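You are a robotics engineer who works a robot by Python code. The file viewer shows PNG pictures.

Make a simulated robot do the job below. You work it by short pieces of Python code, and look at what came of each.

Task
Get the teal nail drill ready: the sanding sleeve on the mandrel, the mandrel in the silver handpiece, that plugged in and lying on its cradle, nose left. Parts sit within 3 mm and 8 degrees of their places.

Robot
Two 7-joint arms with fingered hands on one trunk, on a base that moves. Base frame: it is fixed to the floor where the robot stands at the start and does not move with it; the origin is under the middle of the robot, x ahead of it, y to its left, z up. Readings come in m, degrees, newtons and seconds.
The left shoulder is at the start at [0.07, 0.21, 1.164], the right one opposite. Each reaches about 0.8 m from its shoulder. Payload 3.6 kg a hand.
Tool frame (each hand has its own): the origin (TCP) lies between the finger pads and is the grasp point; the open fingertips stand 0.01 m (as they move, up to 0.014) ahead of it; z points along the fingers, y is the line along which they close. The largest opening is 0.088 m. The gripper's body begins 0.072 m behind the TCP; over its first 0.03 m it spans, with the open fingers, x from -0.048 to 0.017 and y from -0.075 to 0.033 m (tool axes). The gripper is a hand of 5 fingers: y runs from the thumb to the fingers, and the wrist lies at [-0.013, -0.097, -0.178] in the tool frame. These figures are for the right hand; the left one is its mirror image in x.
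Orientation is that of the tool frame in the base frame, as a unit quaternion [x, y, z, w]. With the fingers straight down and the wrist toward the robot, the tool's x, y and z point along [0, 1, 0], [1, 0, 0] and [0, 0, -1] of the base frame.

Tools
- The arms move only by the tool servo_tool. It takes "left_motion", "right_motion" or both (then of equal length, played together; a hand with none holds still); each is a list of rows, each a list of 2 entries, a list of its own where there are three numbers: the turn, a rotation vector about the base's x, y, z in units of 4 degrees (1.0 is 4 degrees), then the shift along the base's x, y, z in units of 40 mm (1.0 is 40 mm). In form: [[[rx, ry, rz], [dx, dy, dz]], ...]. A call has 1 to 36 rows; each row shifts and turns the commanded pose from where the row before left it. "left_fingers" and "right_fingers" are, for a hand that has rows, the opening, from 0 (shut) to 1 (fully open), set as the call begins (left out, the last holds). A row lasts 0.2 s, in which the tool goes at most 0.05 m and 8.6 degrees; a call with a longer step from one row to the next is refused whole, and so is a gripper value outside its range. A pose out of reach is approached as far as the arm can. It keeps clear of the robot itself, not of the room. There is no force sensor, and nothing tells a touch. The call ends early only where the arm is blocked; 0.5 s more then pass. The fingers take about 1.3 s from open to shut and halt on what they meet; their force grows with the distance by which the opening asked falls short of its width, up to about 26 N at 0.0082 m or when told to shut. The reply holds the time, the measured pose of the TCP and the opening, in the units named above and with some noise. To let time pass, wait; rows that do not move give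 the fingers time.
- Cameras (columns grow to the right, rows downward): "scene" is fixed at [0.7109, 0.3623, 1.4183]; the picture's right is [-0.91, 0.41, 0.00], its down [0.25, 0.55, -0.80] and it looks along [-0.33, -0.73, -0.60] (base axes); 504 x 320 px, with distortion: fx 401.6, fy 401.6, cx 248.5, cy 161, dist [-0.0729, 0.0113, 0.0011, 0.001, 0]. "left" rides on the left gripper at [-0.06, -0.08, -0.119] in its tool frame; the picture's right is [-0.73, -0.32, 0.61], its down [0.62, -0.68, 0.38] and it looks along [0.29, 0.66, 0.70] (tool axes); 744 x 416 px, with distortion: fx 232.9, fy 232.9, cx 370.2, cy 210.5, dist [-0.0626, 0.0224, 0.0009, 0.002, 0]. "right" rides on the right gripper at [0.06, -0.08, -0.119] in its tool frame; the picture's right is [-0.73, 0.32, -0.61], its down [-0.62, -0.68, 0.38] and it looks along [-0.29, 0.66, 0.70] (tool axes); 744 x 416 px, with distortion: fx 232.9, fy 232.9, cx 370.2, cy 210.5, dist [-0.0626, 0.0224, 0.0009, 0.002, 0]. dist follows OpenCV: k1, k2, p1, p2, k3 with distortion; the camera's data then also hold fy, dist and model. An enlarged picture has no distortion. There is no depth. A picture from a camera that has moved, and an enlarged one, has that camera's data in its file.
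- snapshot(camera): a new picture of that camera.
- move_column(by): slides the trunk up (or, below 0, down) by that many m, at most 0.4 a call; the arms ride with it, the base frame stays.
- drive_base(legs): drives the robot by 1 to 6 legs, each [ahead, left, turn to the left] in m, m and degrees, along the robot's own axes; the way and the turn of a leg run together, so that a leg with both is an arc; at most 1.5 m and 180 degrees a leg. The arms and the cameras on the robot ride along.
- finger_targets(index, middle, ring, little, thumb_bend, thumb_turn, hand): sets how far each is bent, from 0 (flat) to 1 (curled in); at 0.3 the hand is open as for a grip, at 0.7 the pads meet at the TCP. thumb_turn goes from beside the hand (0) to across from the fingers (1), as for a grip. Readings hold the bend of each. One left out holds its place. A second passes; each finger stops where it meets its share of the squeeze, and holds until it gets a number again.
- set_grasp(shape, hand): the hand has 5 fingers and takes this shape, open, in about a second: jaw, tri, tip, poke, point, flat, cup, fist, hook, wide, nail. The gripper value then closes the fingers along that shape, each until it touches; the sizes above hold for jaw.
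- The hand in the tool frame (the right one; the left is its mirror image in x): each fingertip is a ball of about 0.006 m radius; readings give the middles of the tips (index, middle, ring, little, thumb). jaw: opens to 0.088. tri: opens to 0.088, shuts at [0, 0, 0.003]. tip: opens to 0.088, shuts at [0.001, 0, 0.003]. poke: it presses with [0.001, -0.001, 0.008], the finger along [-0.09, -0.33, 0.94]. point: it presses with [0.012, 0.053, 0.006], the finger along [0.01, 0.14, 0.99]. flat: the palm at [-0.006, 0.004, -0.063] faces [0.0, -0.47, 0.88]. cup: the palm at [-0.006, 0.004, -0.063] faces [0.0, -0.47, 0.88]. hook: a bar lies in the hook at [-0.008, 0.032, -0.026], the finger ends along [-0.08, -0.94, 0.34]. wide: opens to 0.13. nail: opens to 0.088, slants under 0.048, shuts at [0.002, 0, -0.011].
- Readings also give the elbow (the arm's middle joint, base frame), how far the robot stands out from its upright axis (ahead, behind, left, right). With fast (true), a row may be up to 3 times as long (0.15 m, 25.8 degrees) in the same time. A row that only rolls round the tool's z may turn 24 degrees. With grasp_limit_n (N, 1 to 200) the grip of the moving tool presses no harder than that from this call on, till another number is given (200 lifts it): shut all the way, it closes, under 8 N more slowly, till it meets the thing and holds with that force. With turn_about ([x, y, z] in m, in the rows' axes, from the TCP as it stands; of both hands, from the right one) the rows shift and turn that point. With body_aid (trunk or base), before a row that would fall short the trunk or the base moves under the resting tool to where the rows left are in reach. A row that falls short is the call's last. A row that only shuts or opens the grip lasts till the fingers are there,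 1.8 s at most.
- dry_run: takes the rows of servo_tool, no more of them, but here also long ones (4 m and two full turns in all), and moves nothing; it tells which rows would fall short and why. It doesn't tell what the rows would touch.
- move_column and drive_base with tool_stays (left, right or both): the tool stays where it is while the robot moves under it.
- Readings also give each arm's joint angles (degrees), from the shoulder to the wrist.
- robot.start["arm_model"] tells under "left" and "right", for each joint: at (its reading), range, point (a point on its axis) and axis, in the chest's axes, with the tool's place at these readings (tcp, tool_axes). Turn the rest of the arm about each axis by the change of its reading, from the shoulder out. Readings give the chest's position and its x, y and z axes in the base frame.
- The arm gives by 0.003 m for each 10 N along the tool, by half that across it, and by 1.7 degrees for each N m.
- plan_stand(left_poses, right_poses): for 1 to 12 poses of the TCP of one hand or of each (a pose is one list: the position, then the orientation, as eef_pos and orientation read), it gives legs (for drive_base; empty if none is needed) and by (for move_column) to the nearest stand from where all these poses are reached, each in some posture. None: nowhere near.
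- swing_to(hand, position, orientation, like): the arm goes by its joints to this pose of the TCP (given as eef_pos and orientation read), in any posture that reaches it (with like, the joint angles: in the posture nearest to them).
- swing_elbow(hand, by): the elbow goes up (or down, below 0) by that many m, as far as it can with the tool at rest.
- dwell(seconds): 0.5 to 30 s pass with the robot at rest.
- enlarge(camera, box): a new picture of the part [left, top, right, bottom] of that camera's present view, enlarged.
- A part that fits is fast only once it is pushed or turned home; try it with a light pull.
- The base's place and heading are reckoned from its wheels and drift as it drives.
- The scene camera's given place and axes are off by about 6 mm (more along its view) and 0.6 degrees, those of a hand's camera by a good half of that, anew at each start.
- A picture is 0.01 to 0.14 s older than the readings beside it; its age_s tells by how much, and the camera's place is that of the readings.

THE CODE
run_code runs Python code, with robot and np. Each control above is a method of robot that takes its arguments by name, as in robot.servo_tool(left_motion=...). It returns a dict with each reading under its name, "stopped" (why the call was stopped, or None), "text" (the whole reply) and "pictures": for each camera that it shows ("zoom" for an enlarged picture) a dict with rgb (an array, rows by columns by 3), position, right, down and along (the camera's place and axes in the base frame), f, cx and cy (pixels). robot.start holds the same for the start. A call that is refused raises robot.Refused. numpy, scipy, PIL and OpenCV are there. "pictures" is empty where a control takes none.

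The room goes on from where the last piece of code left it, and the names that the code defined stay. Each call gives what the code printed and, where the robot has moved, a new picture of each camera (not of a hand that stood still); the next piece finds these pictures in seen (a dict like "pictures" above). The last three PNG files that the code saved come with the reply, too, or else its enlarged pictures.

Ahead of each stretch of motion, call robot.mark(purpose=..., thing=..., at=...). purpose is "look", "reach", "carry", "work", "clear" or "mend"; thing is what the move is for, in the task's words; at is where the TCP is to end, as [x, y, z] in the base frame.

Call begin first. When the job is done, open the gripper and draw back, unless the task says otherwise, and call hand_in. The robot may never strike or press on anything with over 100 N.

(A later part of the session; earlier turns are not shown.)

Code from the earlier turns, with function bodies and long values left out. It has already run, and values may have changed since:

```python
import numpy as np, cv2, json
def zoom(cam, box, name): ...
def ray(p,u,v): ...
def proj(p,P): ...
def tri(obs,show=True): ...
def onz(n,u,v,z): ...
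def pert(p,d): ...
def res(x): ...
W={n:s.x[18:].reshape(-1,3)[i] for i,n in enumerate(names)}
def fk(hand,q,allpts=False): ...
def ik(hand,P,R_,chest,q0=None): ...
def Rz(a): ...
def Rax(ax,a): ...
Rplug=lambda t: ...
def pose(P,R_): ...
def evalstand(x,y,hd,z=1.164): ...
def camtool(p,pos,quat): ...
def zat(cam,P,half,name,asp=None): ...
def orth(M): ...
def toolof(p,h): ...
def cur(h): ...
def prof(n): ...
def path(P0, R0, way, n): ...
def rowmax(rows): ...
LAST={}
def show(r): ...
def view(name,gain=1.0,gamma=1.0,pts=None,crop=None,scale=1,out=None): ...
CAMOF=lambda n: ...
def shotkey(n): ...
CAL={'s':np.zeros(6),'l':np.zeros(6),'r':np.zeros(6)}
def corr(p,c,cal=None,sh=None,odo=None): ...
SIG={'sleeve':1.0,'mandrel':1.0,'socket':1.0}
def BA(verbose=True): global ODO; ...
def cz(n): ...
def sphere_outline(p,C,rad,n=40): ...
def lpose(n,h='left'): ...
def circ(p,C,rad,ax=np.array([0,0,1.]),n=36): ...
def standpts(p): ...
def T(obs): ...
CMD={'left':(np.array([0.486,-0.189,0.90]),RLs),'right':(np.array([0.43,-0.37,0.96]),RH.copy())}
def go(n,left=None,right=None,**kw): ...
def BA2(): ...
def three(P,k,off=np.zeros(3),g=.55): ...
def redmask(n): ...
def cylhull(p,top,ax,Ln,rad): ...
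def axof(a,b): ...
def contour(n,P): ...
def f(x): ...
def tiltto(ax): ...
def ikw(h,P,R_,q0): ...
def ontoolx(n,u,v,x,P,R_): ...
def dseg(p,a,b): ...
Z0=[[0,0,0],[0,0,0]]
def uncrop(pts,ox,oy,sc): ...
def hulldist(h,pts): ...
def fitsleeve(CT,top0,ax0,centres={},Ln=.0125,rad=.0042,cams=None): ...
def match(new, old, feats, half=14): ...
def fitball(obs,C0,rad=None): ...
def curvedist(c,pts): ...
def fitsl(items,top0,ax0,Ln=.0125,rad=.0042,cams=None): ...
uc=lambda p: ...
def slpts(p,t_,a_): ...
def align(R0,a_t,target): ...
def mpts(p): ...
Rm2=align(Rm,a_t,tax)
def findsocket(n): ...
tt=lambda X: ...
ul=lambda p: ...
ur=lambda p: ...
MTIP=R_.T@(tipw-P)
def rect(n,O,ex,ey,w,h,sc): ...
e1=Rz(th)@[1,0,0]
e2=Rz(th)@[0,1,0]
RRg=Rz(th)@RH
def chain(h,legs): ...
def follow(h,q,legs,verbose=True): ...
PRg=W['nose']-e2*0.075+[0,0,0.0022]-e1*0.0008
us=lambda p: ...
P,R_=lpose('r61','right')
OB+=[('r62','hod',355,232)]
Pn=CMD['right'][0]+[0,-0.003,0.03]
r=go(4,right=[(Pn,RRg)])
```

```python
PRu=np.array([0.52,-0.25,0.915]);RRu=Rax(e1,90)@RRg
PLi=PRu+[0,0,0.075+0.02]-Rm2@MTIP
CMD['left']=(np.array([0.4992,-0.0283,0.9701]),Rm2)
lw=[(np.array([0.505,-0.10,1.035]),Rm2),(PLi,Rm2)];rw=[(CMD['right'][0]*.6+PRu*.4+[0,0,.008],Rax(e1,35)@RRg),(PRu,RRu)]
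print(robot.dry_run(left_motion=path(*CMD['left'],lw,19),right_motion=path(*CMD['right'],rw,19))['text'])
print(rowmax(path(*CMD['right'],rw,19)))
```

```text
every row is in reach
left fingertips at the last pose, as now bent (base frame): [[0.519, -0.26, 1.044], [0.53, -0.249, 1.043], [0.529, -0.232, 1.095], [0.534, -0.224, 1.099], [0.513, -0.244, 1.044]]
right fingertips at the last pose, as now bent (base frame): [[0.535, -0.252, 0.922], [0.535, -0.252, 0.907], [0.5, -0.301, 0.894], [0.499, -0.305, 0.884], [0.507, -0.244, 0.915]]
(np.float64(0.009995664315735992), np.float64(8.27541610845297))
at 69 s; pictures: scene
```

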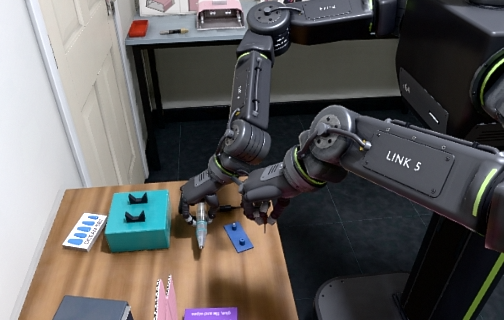

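```python
robot.mark(purpose='carry',thing='mandrel',at=list(map(float,PLi)))
r=go(20,left=lw,right=rw)
N0=PRu+[0,0,0.075]
zat('left',N0+[0,0,.02],75,'l65');zat('right',N0+[0,0,.015],110,'r65');zat('scene',N0+[0,0,.015],42,'s65')
for n in('l65','r65','s65'):view(n,1,.7)
```

```text
left max row [0.02 0.  ]
right max row [0.0094 7.8269]
stopped None t 74.4
left [0.5184, -0.2504, 1.0457] [0.924, 0.381, 0.015, 0.006] gap 0.0011 q [116.5, 21.5, -110.5, 103.9, 76.1, -53.8, 63.7] 
   tips [[-0.0066, 0.0062, 0.0031], [0.0081, 0.0064, 0.0032], [0.0209, -0.0051, -0.0477], [0.03, -0.0068, -0.0517], [0.0003, -0.0092, 0.0033]] [0.69, 0.69, 0.96, 0.97, 0.69, 1.0]
right [0.5205, -0.2496, 0.9141] [0.572, 0.416, 0.573, -0.415] gap 0.0175 q [35.0, 41.8, -63.1, 95.3, 19.2, 11.5, 120.4] 
   tips [[0.007, 0.0135, 0.0028], [-0.0076, 0.0141, 0.0035], [-0.0212, -0.004, -0.0537], [-0.0311, -0.0042, -0.059], [-0.0001, -0.0154, 0.0018]] [0.64, 0.64, 1.0, 1.0, 0.61, 1.0]
chest [0.0277, -0.0642, 1.1646]
at 74 s; pictures: scene, right, left, l65v.png, r65v.png, s65v.png
```

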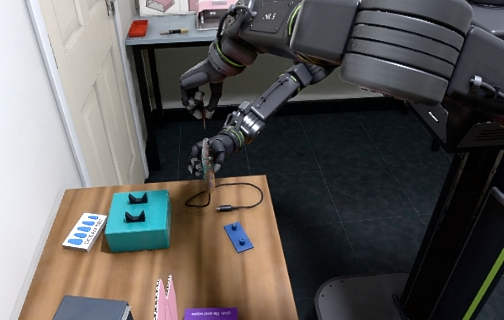

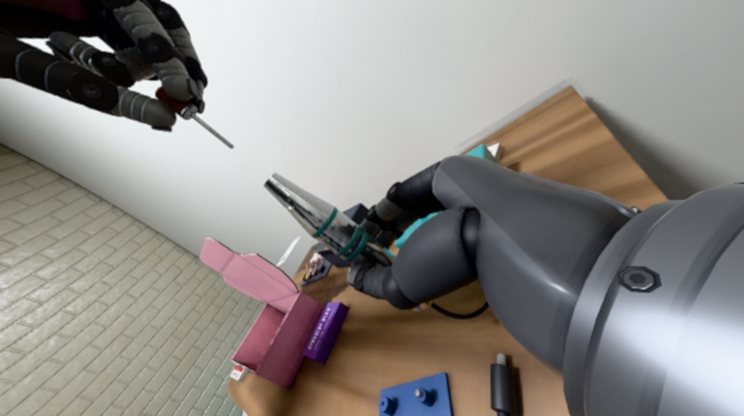

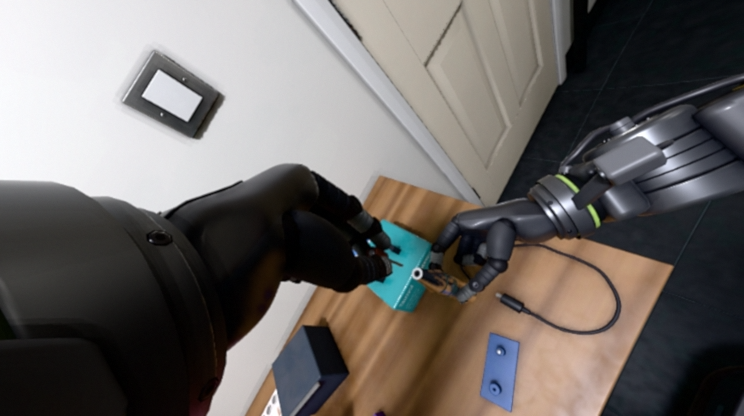

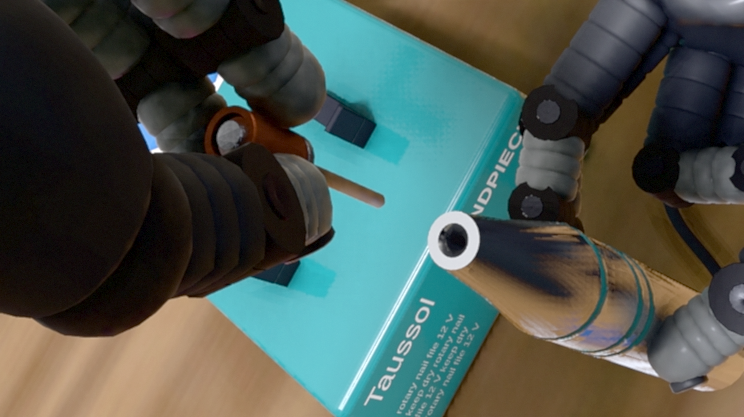

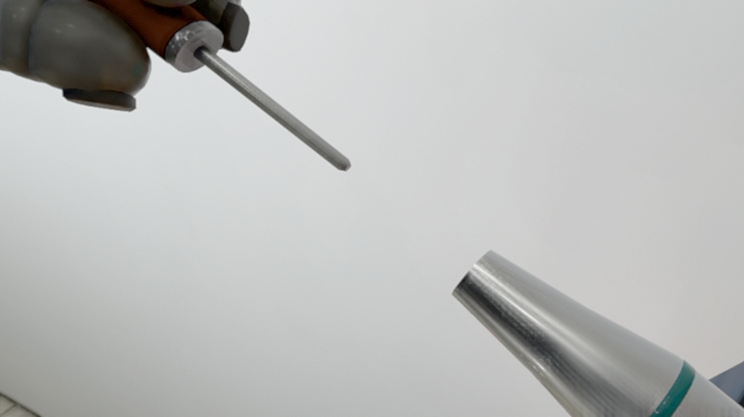

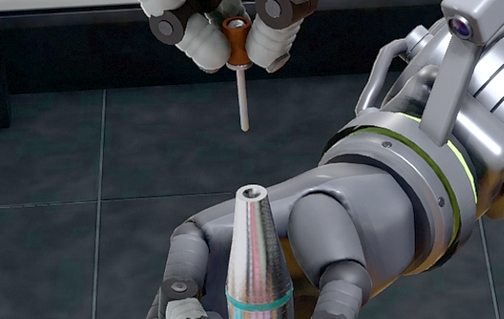

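```python
zat('right',N0+[0,0,-.03],110,'r66');zat('scene',N0+[0,0,-.035],42,'s66');zat('left',N0+[0,0,-.02],62,'l66')
for n in('l66','r66','s66'):view(n,1,.7)
tipw=T([('l65',382,202),('r65',348,167),('s65',245,130)])
nosew=T([('l65',453.5,240),('r65',471,271.5),('s65',252,192)])
topw=T([('l65',230,136),('s65',236,23)])
```

```text
[ 0.5193 -0.2518  1.0095] res mm [np.float64(1.2), np.float64(0.4), np.float64(1.6)]
[ 0.519  -0.2505  0.9863] res mm [np.float64(1.2), np.float64(0.4), np.float64(1.5)]
[ 0.5195 -0.2525  1.0483] res mm [np.float64(1.6), np.float64(1.6)]
at 74 s; pictures: l66v.png, r66v.png, s66v.png
```

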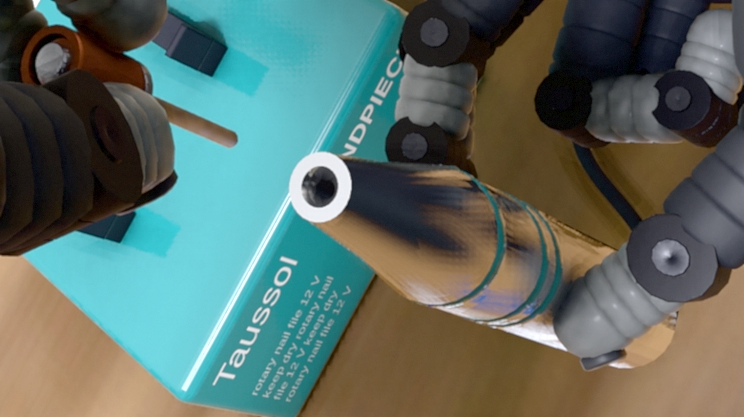

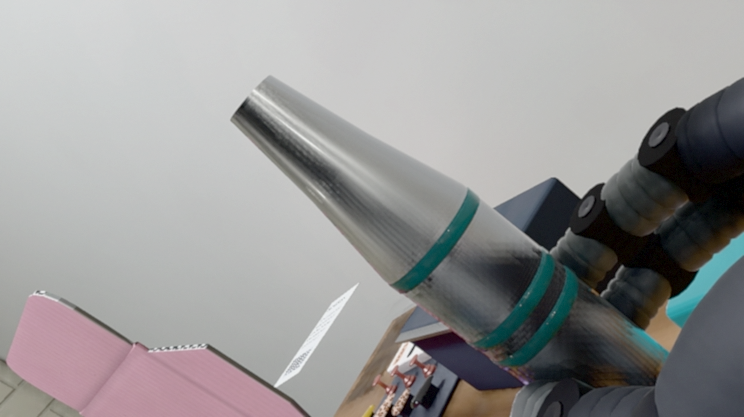

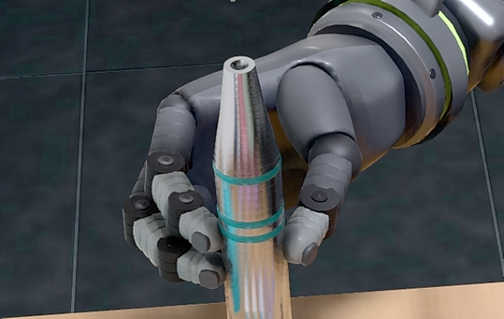

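```python
OB+=[('l65','tip1',382,202),('r65','tip1',348,167),('s65','tip1',245,130),('l65','nose1',453.5,240),('r65','nose1',471,271.5),('s65','nose1',252,192),
('r66','ring1',435,240.5),('s66','ring1',247,163.5),('l66','ring1',449,240),('l65','top1',230,136),('s65','top1',236,23)]
SIG.update(tip1=1.5,nose1=1.,top1=1.5)
zat('left',W['hod']+[0.005,-0.02,0],62,'l67');zat('right',W['hod']+[0,-0.03,0],75,'r67');view('l67',1,.8);view('r67',1,.8)
BA(False);print({k:np.r_[v[:3]*1000,np.degrees(v[3:])].round(2) for k,v in CAL.items()})
for n in('l65','r65','s65','l66','r66','s66'):print(n,[ (f,(proj(cz(n),W[f])-[u,v]).round(1)) for m,f,u,v in OB if m==n])
def unit(v):return v/np.linalg.norm(v)
def onaxis(n,uv,P0,dist,guess):
    o,d=ray(cz(n),*uv);ts=np.roots([1,2*d@(o-P0),(o-P0)@(o-P0)-dist**2]).real;c=[o+t*d for t in ts];return min(c,key=lambda c:np.linalg.norm(c-guess))
print('tip',W['tip1'],'nose',W['nose1'],'mandrel axis',unit(W['top1']-W['tip1']),np.linalg.norm(W['top1']-W['tip1']),'hp axis',unit(W['nose1']-W['ring1']),np.linalg.norm(W['nose1']-W['ring1']))
print('root residual',proj(cz('r65'),W['tip1']+unit(W['top1']-W['tip1'])*.0243))
PLc,RLc=lpose('l65');PRc,RRc=lpose('r65','right');print(PLc,CMD['left'][0],PRc,CMD['right'][0])
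print('tip in L',RLc.T@(W['tip1']-PLc),RLc.T@(W['top1']-PLc),'nose in R',RRc.T@(W['nose1']-PRc),RRc.T@unit(W['nose1']-W['ring1']))
```

```text
{'s': array([-6.79,  3.07, -0.48,  0.16, -0.5 ,  0.13]), 'l': array([-0.83, -2.41, -3.22, -0.1 ,  0.03,  0.25]), 'r': array([-0.51,  2.13,  5.79,  0.1 , -0.27,  0.31])}
l65 [('tip1', array([-0., -0.])), ('nose1', array([0.3, 0.2])), ('top1', array([-0.2, -0.2]))]
r65 [('tip1', array([0., 0.])), ('nose1', array([-0.1, -0.4]))]
s65 [('tip1', array([-0., -0.])), ('nose1', array([-0.2,  0.4])), ('top1', array([0.5, 0.5]))]
l66 [('ring1', array([-3.8, -2.2]))]
r66 [('ring1', array([0.5, 4.8]))]
s66 [('ring1', array([ 3.5, -1.9]))]
tip [ 0.5192 -0.2512  1.01  ] nose [ 0.5191 -0.2499  0.9867] mandrel axis [-0.0079 -0.0061  1.    ] 0.03892270040115986 hp axis [ 0.023  -0.0019  0.9997] 0.03914074479696949
root residual [198.285   50.3936]
[ 0.5184 -0.2514  1.0452] [ 0.5185 -0.2489  1.0461] [ 0.5211 -0.2508  0.9136] [ 0.52  -0.25   0.915]
tip in L [-0.0001 -0.0005  0.0352] [ 0.0004  0.0004 -0.0037] nose in R [ 0.0731 -0.0022  0.0002] [0.9997 0.0223 0.0046]
at 74 s; pictures: r67.png, l67v.png, r67v.png
```

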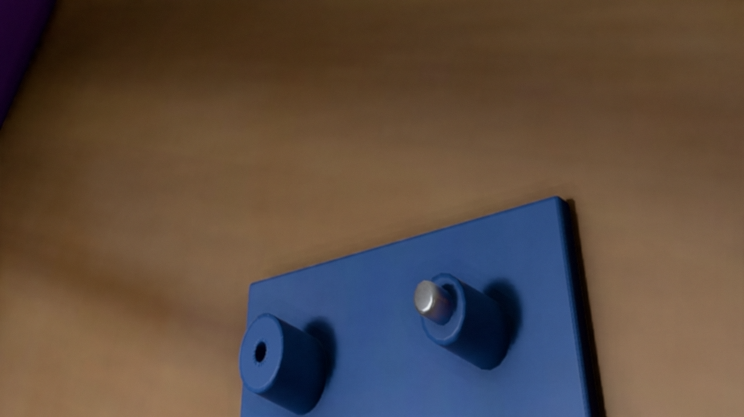

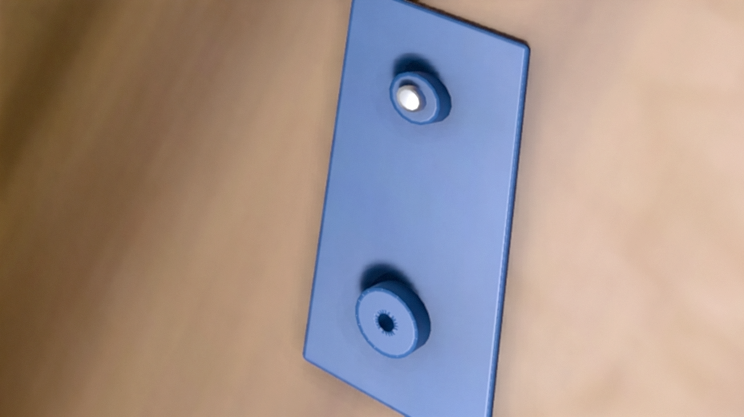

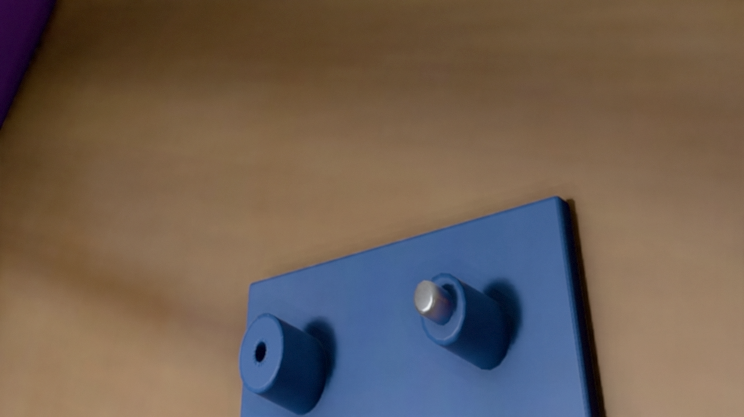

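```python
OB+=[('l67','hod',386,322),('r67','hod',260,351)]
hax=unit(np.array([0.019,-0.003,1]));max_=unit(W['top1']-W['tip1'])
dR=align(np.eye(3),max_,hax)
tipt=W['nose1']+hax*0.0025
Pn=tipt-dR@(W['tip1']-PLc)
CMD['left']=(PLc.copy(),Rm2);Rm3=dR@Rm2
robot.mark(purpose='carry',thing='mandrel',at=list(map(float,Pn)))
r=go(5,left=[(Pn,Rm3)])
def three2(P,k,g=.7):
    zat('left',P,62,'l%d'%k);zat('right',P,62,'r%d'%k);zat('scene',P,42,'s%d'%k)
    for c in 'lrs': view('%s%d'%(c,k),1,g)
three2(W['nose1']+[0,0,.004],68)
```

```text
left max row [0.0071 0.53  ]
stopped None t 75.8
left [0.5199, -0.2488, 1.0261] [0.924, 0.382, 0.004, 0.007] gap 0.0011 q [114.0, 21.9, -111.3, 104.2, 73.7, -52.4, 65.0] 
   tips [[-0.0066, 0.0062, 0.0031], [0.0081, 0.0064, 0.0032], [0.0209, -0.0051, -0.0477], [0.03, -0.0068, -0.0517], [0.0003, -0.0092, 0.0033]] [0.69, 0.69, 0.96, 0.97, 0.69, 1.0]
right [0.5206, -0.2495, 0.9141] [0.572, 0.417, 0.572, -0.414] gap 0.0175 q [35.0, 41.8, -63.1, 95.3, 19.2, 11.5, 120.4] 
   tips [[0.007, 0.0135, 0.0028], [-0.0076, 0.0141, 0.0035], [-0.0212, -0.004, -0.0537], [-0.0311, -0.0042, -0.059], [-0.0001, -0.0154, 0.0018]] [0.64, 0.64, 1.0, 1.0, 0.61, 1.0]
chest [0.0278, -0.0642, 1.1646]
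at 76 s; pictures: scene, left, l68v.png, r68v.png, s68v.png
```

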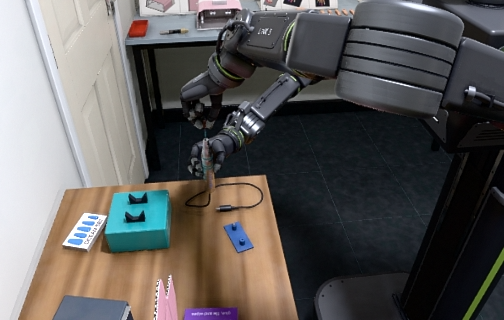

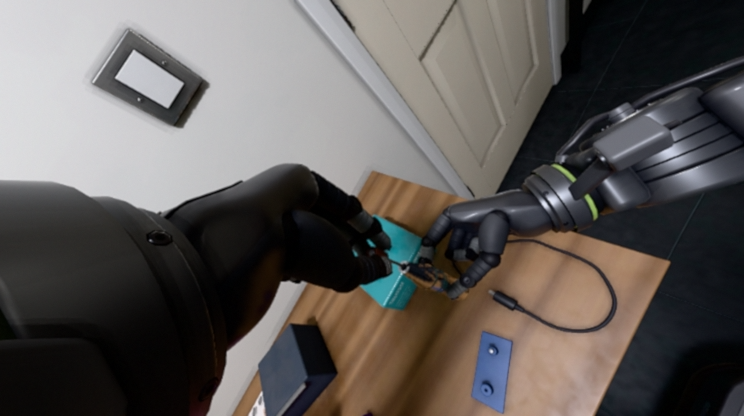

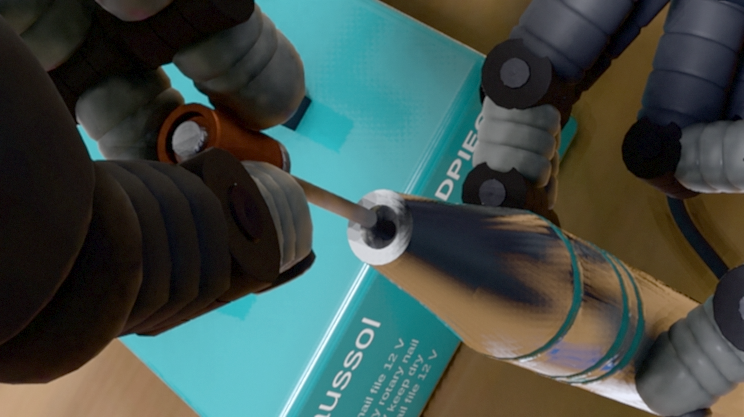

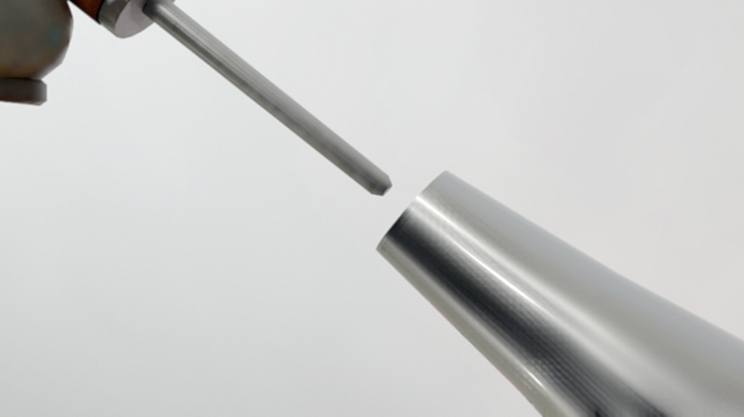

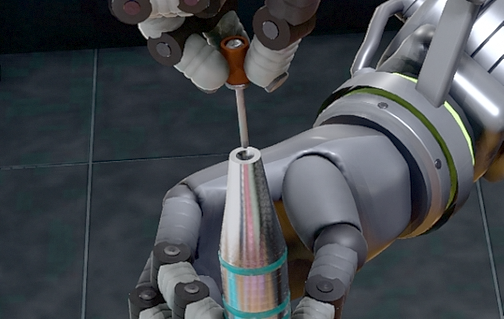

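```python
tp=T([('l68',372,220),('r68',387,190),('s68',245.3,146)]);ns=T([('l68',379.5,227),('r68',411.5,210),('s68',245,155.5)])
d=tp-ns;print('tip - nose mm',d*1000,'lateral',(d-hax*(d@hax))*1000)
tw=T([('l68',187,138),('s68',234,43)]);print(unit(tw-tp))
```

```text
[ 0.5194 -0.2491  0.9896] res mm [np.float64(0.8), np.float64(0.7), np.float64(0.5)]
[ 0.5199 -0.2486  0.9867] res mm [np.float64(0.7), np.float64(0.7), np.float64(0.3)]
tip - nose mm [-0.5172 -0.4962  2.8825] lateral [-0.5718 -0.4875  0.0094]
[ 0.5199 -0.2486  1.0287] res mm [np.float64(0.4), np.float64(0.4)]
[0.013  0.0116 0.9998]
at 76 s; pictures: none, as the robot has not moved
```

```python
steps=np.array([(0.00055,0.00045,-0.0007),(0,0,0),(0,0,0),(0,0,0),(0,0,0)],float)
for i,h in zip(range(1,5),(.002,.0025,.003,.0028)): steps[i]=-hax*h
Pn=CMD['left'][0]+steps.sum(0)
robot.mark(purpose='work',thing='mandrel',at=list(map(float,Pn)))
r=robot.servo_tool(left_motion=[[[0,0,0],list(map(float,s/0.04))] for s in steps]);show(r);CMD['left']=(Pn,Rm3)
three2(W['nose1']+[0,0,.008],69)
```

```text
stopped None t 77.4
left [0.5201, -0.2488, 1.0151] [0.924, 0.382, 0.004, 0.007] gap 0.0002 q [113.2, 21.6, -112.5, 104.4, 71.9, -51.4, 66.5] 
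   tips [[-0.0066, 0.0062, 0.0031], [0.0081, 0.0064, 0.0032], [0.0209, -0.0051, -0.0477], [0.03, -0.0068, -0.0517], [0.0003, -0.0092, 0.0033]] [0.69, 0.7, 0.96, 0.97, 0.69, 1.0]
right [0.5206, -0.2495, 0.914] [0.572, 0.417, 0.572, -0.414] gap 0.0175 q [34.9, 41.7, -63.1, 95.1, 19.1, 11.7, 120.3] 
   tips [[0.0072, 0.0127, 0.0023], [-0.0076, 0.0141, 0.0035], [-0.0212, -0.004, -0.0537], [-0.0311, -0.0042, -0.059], [-0.0001, -0.0154, 0.0018]] [0.64, 0.64, 1.0, 1.0, 0.61, 1.0]
chest [0.0272, -0.0635, 1.1653]
at 77 s; pictures: scene, left, l69v.png, r69v.png, s69v.png
```

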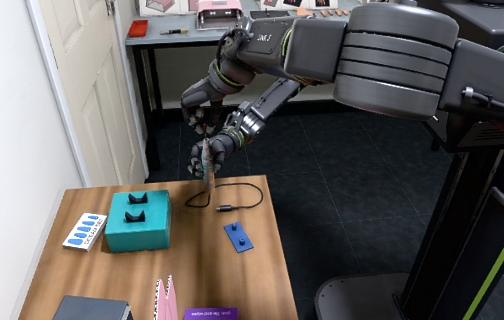

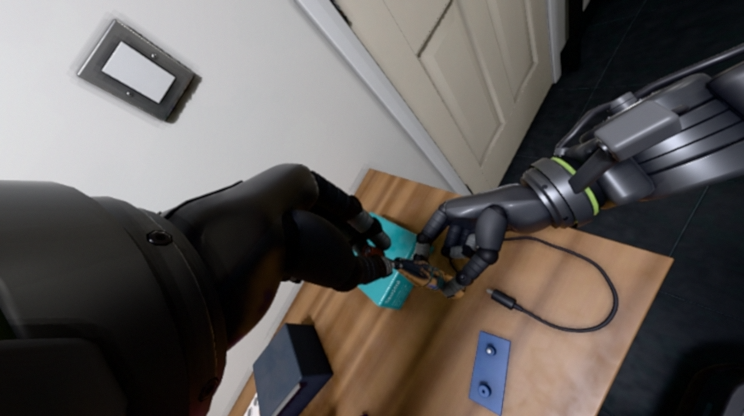

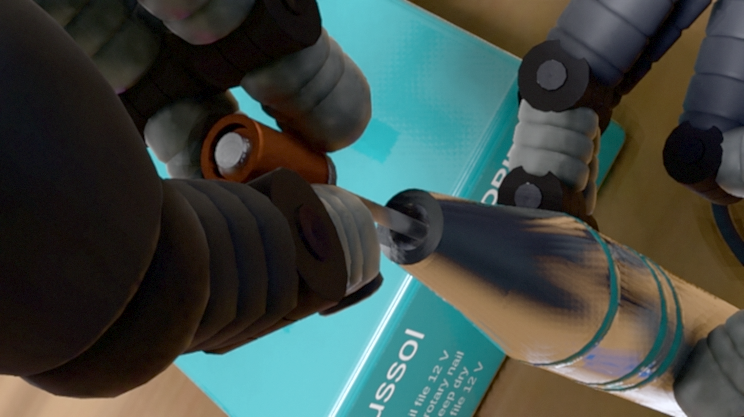

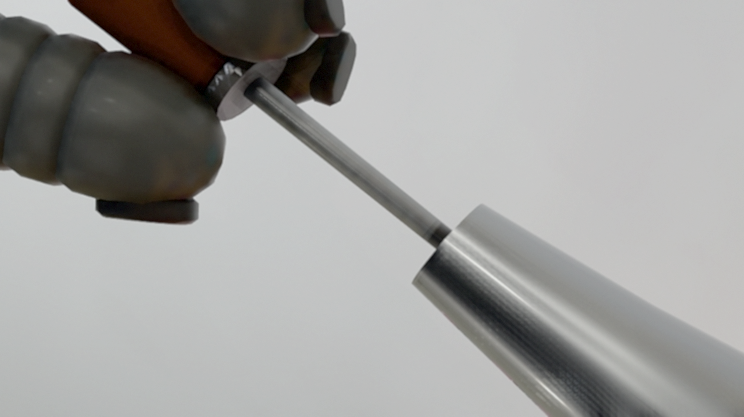

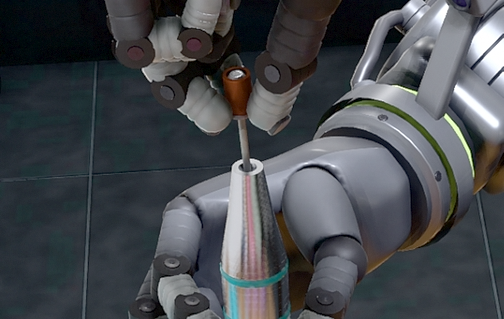

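```python
zat('right',W['nose1']+[0,0,-.03],110,'r70');zat('right',W['nose1']+[0,0,.025],75,'r71')
view('r70',1,.7);view('r71',1,.7);view('s69',1,.7,crop=(190,40,320,319),scale=4,out='c')
```

```text
at 77 s; pictures: r70v.png, r71v.png, c.png
```

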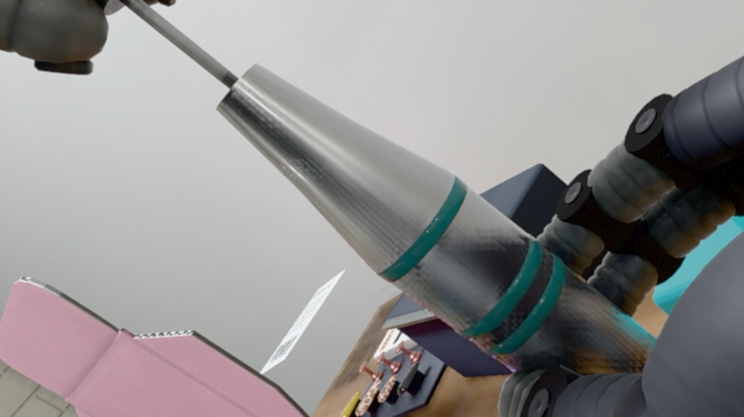

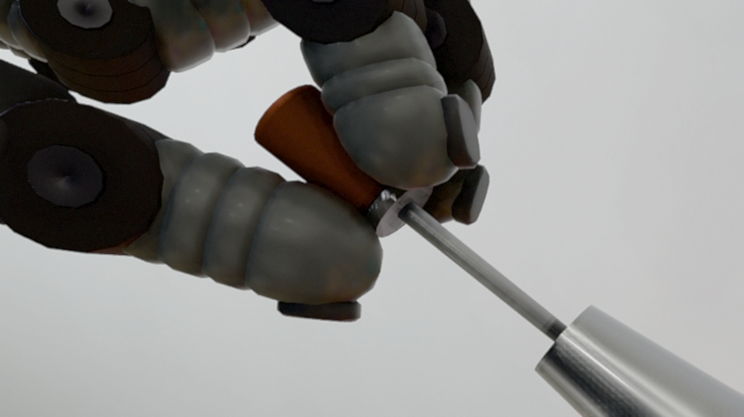

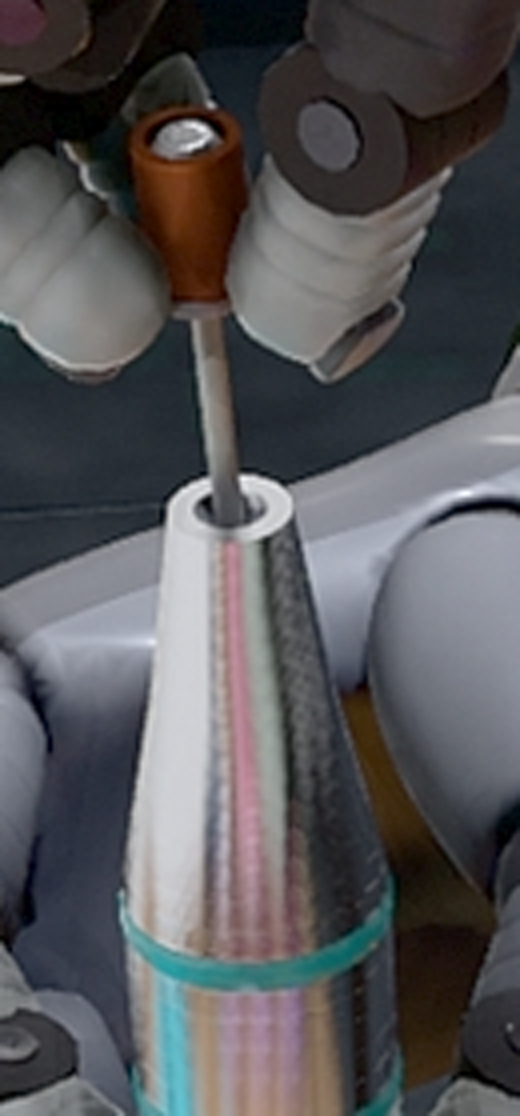

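```python
us=lambda p:uncrop(p,190,40,4)
def linedir(obs):
    N=[]
    for n,a,b in obs:
        p=cz(n);N.append(unit(np.cross(ray(p,*a)[1],ray(p,*b)[1])))
    u,s,vt=np.linalg.svd(np.array(N));d=vt[-1]*np.sign(vt[-1][2] if abs(vt[-1][2])>.5 else vt[-1][0]);print('dir',d,'res deg',np.degrees(np.array(N)@d).round(2));return d
md=linedir([('r71',(404,208),(558,333)),('s69',*us([(187,136),(228,505)])),('l69',(233,151),(410,226))])
hd_=linedir([('r70',(236,85.5),(423,229)),('s69',*us([(231,508),(257.5,895)])),('l69',(411,226),(557,290))])
print('angle',np.degrees(np.arccos(md@hd_)))
ns=T([('r71',562.5,338),('s69',*us([(231,508)])[0]),('l69',411,226)]);tw=T([('s69',*us([(187,136)])[0]),('l69',233,151),('r71',282,109)])
print('top - nose',(tw-ns)*1000)
```

```text
dir [ 0.0271 -0.0004  0.9996] res deg [ 0.41  0.3  -0.24]
dir [-0.0118  0.0009  0.9999] res deg [ 0.18  0.14 -0.1 ]
angle 2.2295741966267193
[ 0.5186 -0.2497  0.9863] res mm [np.float64(0.1), np.float64(0.1), np.float64(0.2)]
[ 0.5198 -0.2497  1.0217] res mm [np.float64(0.1), np.float64(0.4), np.float64(0.5)]
top - nose [ 1.1445  0.0063 35.435 ]
at 77 s; pictures: none, as the robot has not moved
```

```python
d=np.array([-0.001,0,0.0]);Pn=CMD['left'][0]+d
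robot.mark(purpose='work',thing='mandrel',at=list(map(float,Pn)))
r=robot.servo_tool(left_motion=[[[0,0,0],list(map(float,d/0.04))],Z0,Z0],left_fingers=0.13);show(r);CMD['left']=(Pn,Rm3)
zat('left',W['nose1']+[0,0,.012],62,'l72');zat('right',W['nose1']+[0,0,.018],80,'r72');zat('scene',W['nose1']+[0,0,.008],42,'s72')
for c in 'lrs':view(c+'72',1,.7)
```

```text
stopped None t 79.0
left [0.5181, -0.2488, 1.0148] [0.924, 0.382, 0.004, 0.007] gap 0.0127 q [113.2, 21.5, -112.6, 104.6, 71.7, -51.4, 66.8] 
   tips [[-0.0071, 0.0113, 0.003], [0.008, 0.0118, 0.0038], [0.021, -0.0053, -0.047], [0.03, -0.0068, -0.0517], [0.0007, -0.0128, 0.0015]] [0.64, 0.64, 0.95, 0.97, 0.64, 1.0]
right [0.5206, -0.2495, 0.9141] [0.572, 0.417, 0.572, -0.414] gap 0.0175 q [34.9, 41.7, -63.1, 95.1, 19.1, 11.7, 120.3] 
   tips [[0.0065, 0.0145, 0.0034], [-0.0076, 0.0141, 0.0035], [-0.0212, -0.004, -0.0537], [-0.0311, -0.0042, -0.059], [-0.0001, -0.0154, 0.0018]] [0.64, 0.64, 1.0, 1.0, 0.61, 1.0]
chest [0.0272, -0.0635, 1.1653]
at 79 s; pictures: scene, left, l72v.png, r72v.png, s72v.png
```

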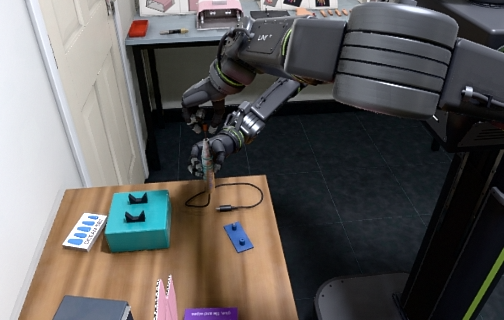

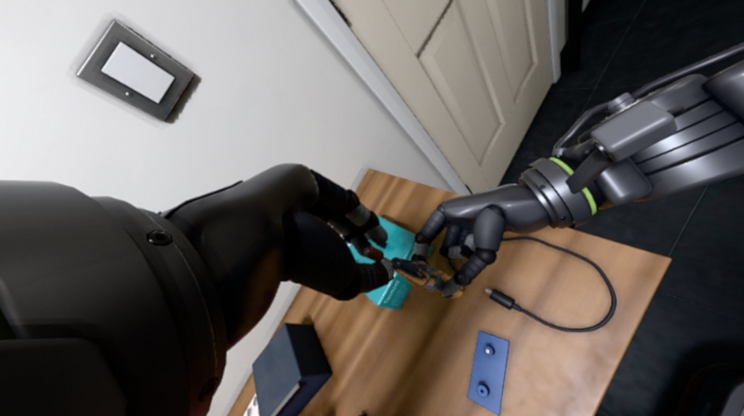

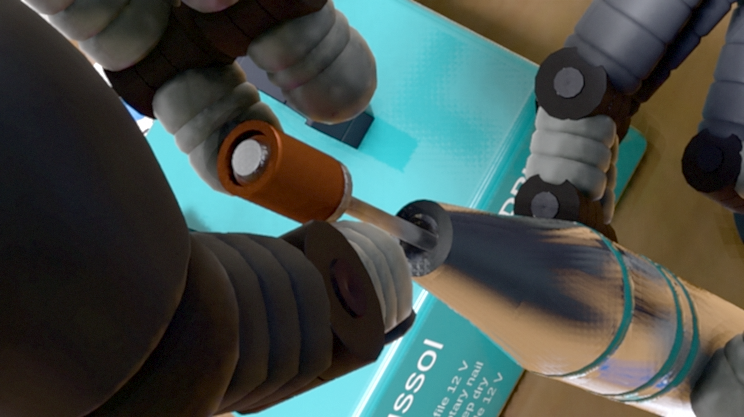

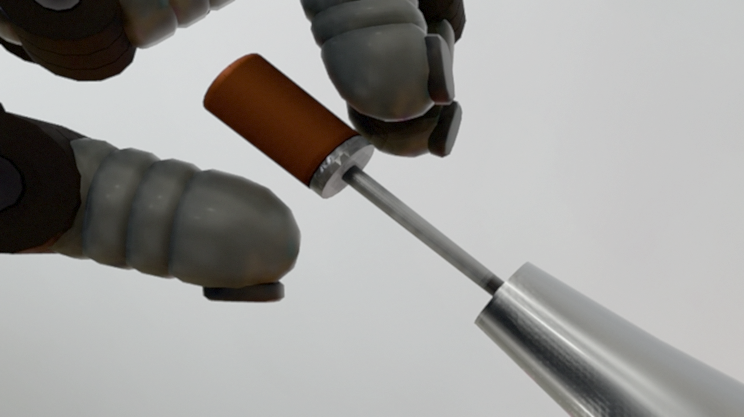

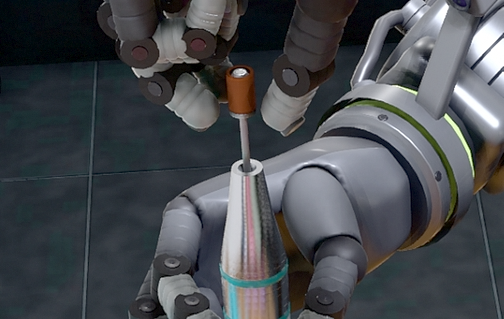

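```python
ns=T([('r72',502,292),('s72',247.5,167),('l72',422,238)]);tw=T([('s72',239,72),('l72',248,157),('r72',226,76)]);print((tw-ns)*1000)
PLc,RLc=lpose('l72');print(PLc,CMD['left'][0],RLc.T@(tw-PLc))
Pc=np.array([0.5186,-0.2488,1.0147]);CMD['left']=(Pc,Rm3)
Pa=tw+[0,0,0.005]-Rm3@np.array([0.0003,0.0003,0.007]);print(Pa)
robot.mark(purpose='work',thing='mandrel',at=list(map(float,Pa)))
r=go(4,left=[(Pa,Rm3)],left_fingers=0.18)
r=robot.servo_tool(left_motion=[Z0],left_fingers=0.0,grasp_limit_n=12);show(r)
zat('left',tw,62,'l73');zat('right',tw+[0,0,-.008],90,'r73');zat('scene',tw+[0,0,-0.012],42,'s73')
for c in 'lrs':view(c+'73',1,.7)
```

```text
[ 0.5193 -0.249   0.9867] res mm [np.float64(0.4), np.float64(0.5), np.float64(0.3)]
[ 0.5192 -0.2494  1.0225] res mm [np.float64(0.4), np.float64(0.1), np.float64(0.3)]
[-0.1536 -0.4287 35.799 ]
[ 0.5186 -0.2494  1.0135] [ 0.5187 -0.2495  1.0134] [ 0.0004  0.0005 -0.009 ]
[ 0.5187 -0.2494  1.0345]
left max row [0.0075 0.    ]
stopped None t 80.3
left [0.5189, -0.2494, 1.0343] [0.924, 0.382, 0.004, 0.006] gap 0.016 q [114.8, 21.9, -111.0, 104.0, 75.0, -52.7, 64.2] 
   tips [[-0.0068, 0.0133, 0.0027], [0.0083, 0.0143, 0.0036], [0.021, -0.0053, -0.047], [0.03, -0.0068, -0.0517], [0.0, -0.0144, 0.002]] [0.63, 0.63, 0.95, 0.97, 0.62, 1.0]
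right [0.5206, -0.2495, 0.9141] [0.572, 0.416, 0.573, -0.415] gap 0.0174 q [34.9, 41.7, -63.1, 95.1, 19.1, 11.7, 120.3] 
   tips [[0.0065, 0.0145, 0.0034], [-0.0076, 0.0141, 0.0035], [-0.0206, -0.0033, -0.055], [-0.0311, -0.0042, -0.059], [-0.0001, -0.0154, 0.0018]] [0.63, 0.64, 1.0, 1.0, 0.62, 1.0]
chest [0.0272, -0.0635, 1.1653]
stopped None t 81.6
left [0.5189, -0.2494, 1.0345] [0.924, 0.382, 0.004, 0.007] gap 0.0 q [114.8, 21.9, -110.9, 104.0, 75.0, -52.7, 64.2] 
   tips [[-0.0084, 0.0, 0.003], [0.0092, 0.0008, 0.0029], [0.0206, -0.0057, -0.0491], [0.0298, -0.0067, -0.054], [0.0002, -0.0011, 0.0014]] [0.71, 0.72, 0.97, 0.98, 0.7, 1.0]
right [0.5206, -0.2494, 0.9141] [0.572, 0.417, 0.572, -0.414] gap 0.0173 q [34.9, 41.7, -63.1, 95.1, 19.1, 11.7, 120.3] 
   tips [[0.0065, 0.0145, 0.0034], [-0.0076, 0.0141, 0.0035], [-0.0206, -0.0033, -0.055], [-0.0311, -0.0042, -0.059], [-0.0001, -0.0154, 0.0018]] [0.63, 0.63, 1.0, 1.0, 0.62, 1.0]
chest [0.0272, -0.0635, 1.1653]
at 82 s; pictures: scene, left, l73v.png, r73v.png, s73v.png
```

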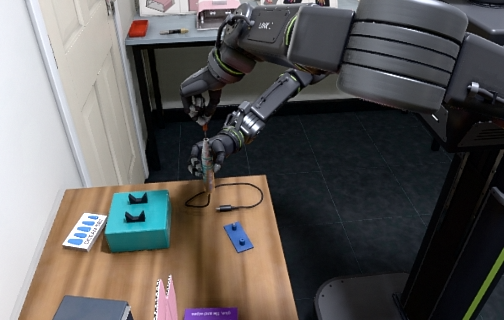

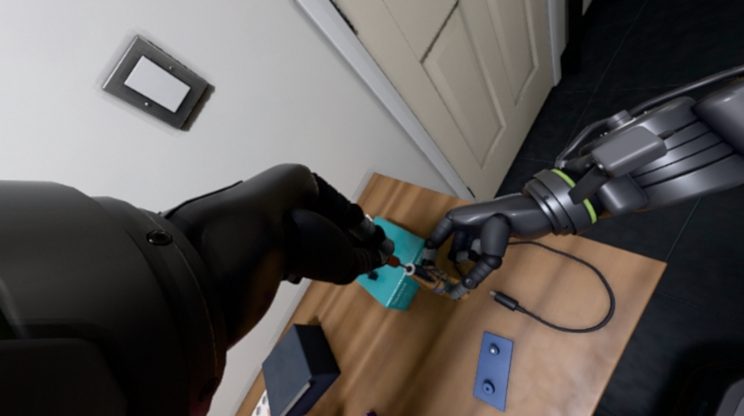

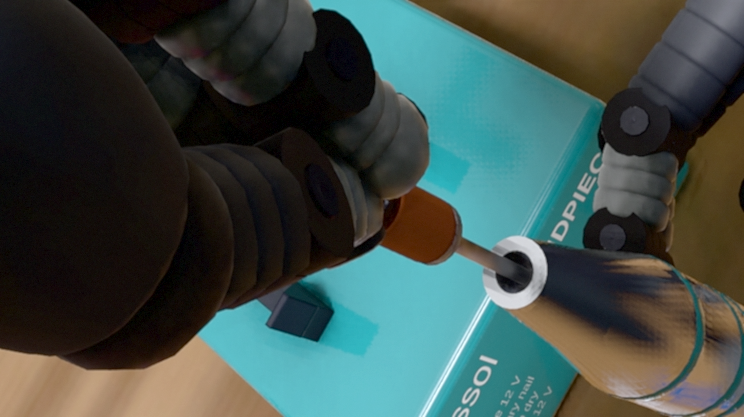

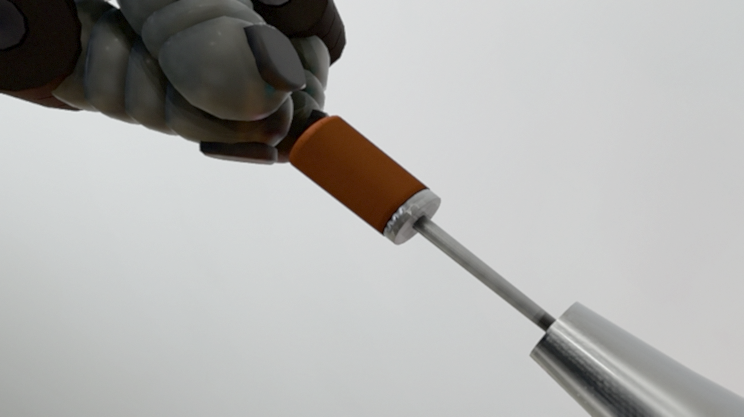

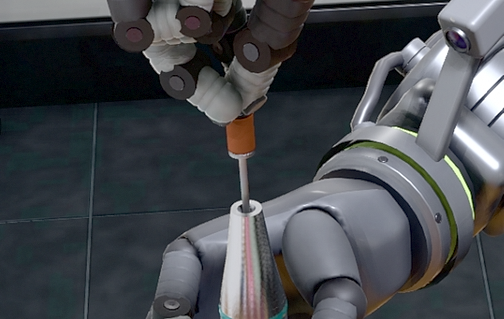

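```python
hax=unit(np.array([0.003,-0.003,1]))
steps=[-hax*h for h in(.002,.0025,.002,.002,.002)]
Pn=CMD['left'][0]+np.sum(steps,0)
robot.mark(purpose='work',thing='mandrel',at=list(map(float,Pn)))
r=robot.servo_tool(left_motion=[[[0,0,0],list(map(float,s/0.04))] for s in steps]);show(r);CMD['left']=(Pn,Rm3);print(Pn,cur('left')[0],cur('right')[0])
def ins(k):
    zat('left',tw+[0,0,-0.02],62,'l%d'%k);zat('right',tw+[0,0,-.018],90,'r%d'%k);zat('scene',tw+[0,0,-0.03],42,'s%d'%k)
    for c in 'lrs':view('%s%d'%(c,k),1,.7)
ins(74)
```

```text
stopped None t 83.3
left [0.5204, -0.2497, 1.0272] [0.924, 0.382, 0.004, 0.007] gap 0.0 q [113.9, 21.8, -111.3, 104.2, 73.5, -52.4, 65.3] 
   tips [[-0.0105, 0.0012, 0.0032], [0.0055, -0.0005, 0.0018], [0.021, -0.004, -0.0551], [0.0306, -0.0046, -0.059], [-0.0019, 0.0003, 0.0009]] [0.7, 0.72, 1.0, 1.0, 0.7, 1.0]
right [0.5215, -0.2493, 0.9122] [0.572, 0.416, 0.572, -0.415] gap 0.0165 q [34.9, 41.7, -63.1, 95.0, 19.1, 11.8, 120.3] 
   tips [[0.0058, 0.0135, 0.0026], [-0.0076, 0.0143, 0.0026], [-0.0206, -0.0033, -0.055], [-0.0311, -0.0042, -0.059], [-0.0018, -0.0147, 0.0021]] [0.63, 0.63, 1.0, 1.0, 0.61, 1.0]
chest [0.0272, -0.0635, 1.1653]
[ 0.5187 -0.2493  1.024 ] [ 0.52   -0.2498  1.0256] [ 0.5215 -0.2497  0.9126]
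at 83 s; pictures: scene, left, l74v.png, r74v.png, s74v.png
```

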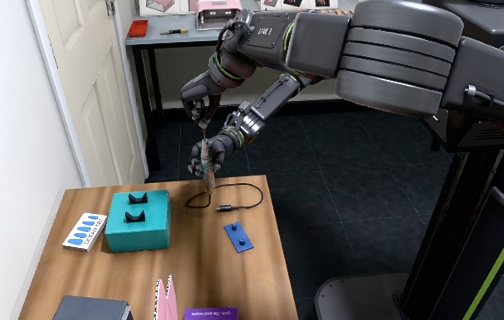

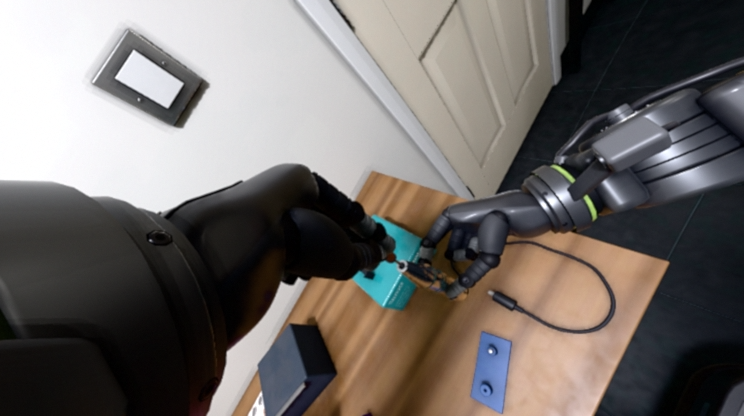

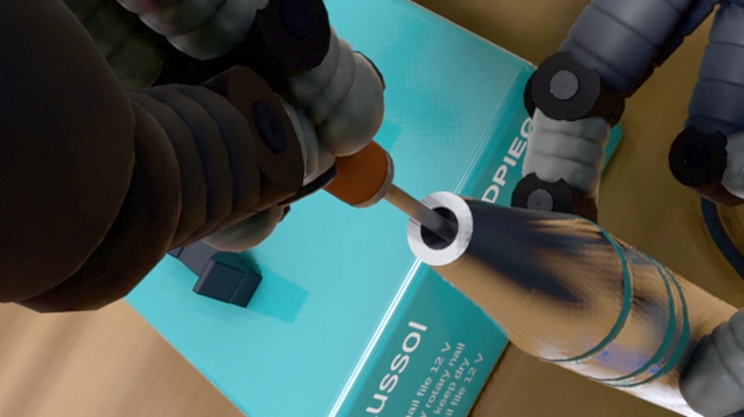

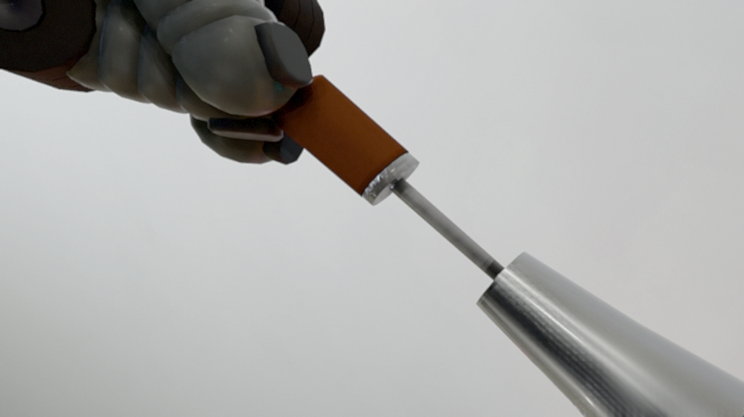

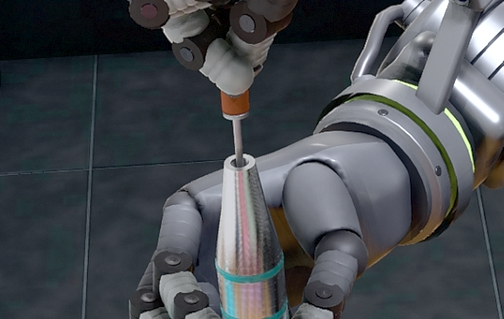

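```python
zat('right',W['nose1']+[0,0,-.03],110,'r75');view('r75',1,.7);view('s74',1,.7,crop=(190,40,320,319),scale=4,out='c');view('l74',1,.7,crop=(300,100,660,390),scale=3,out='a')
```

```text
at 83 s; pictures: r75v.png, c.png, a.png
```

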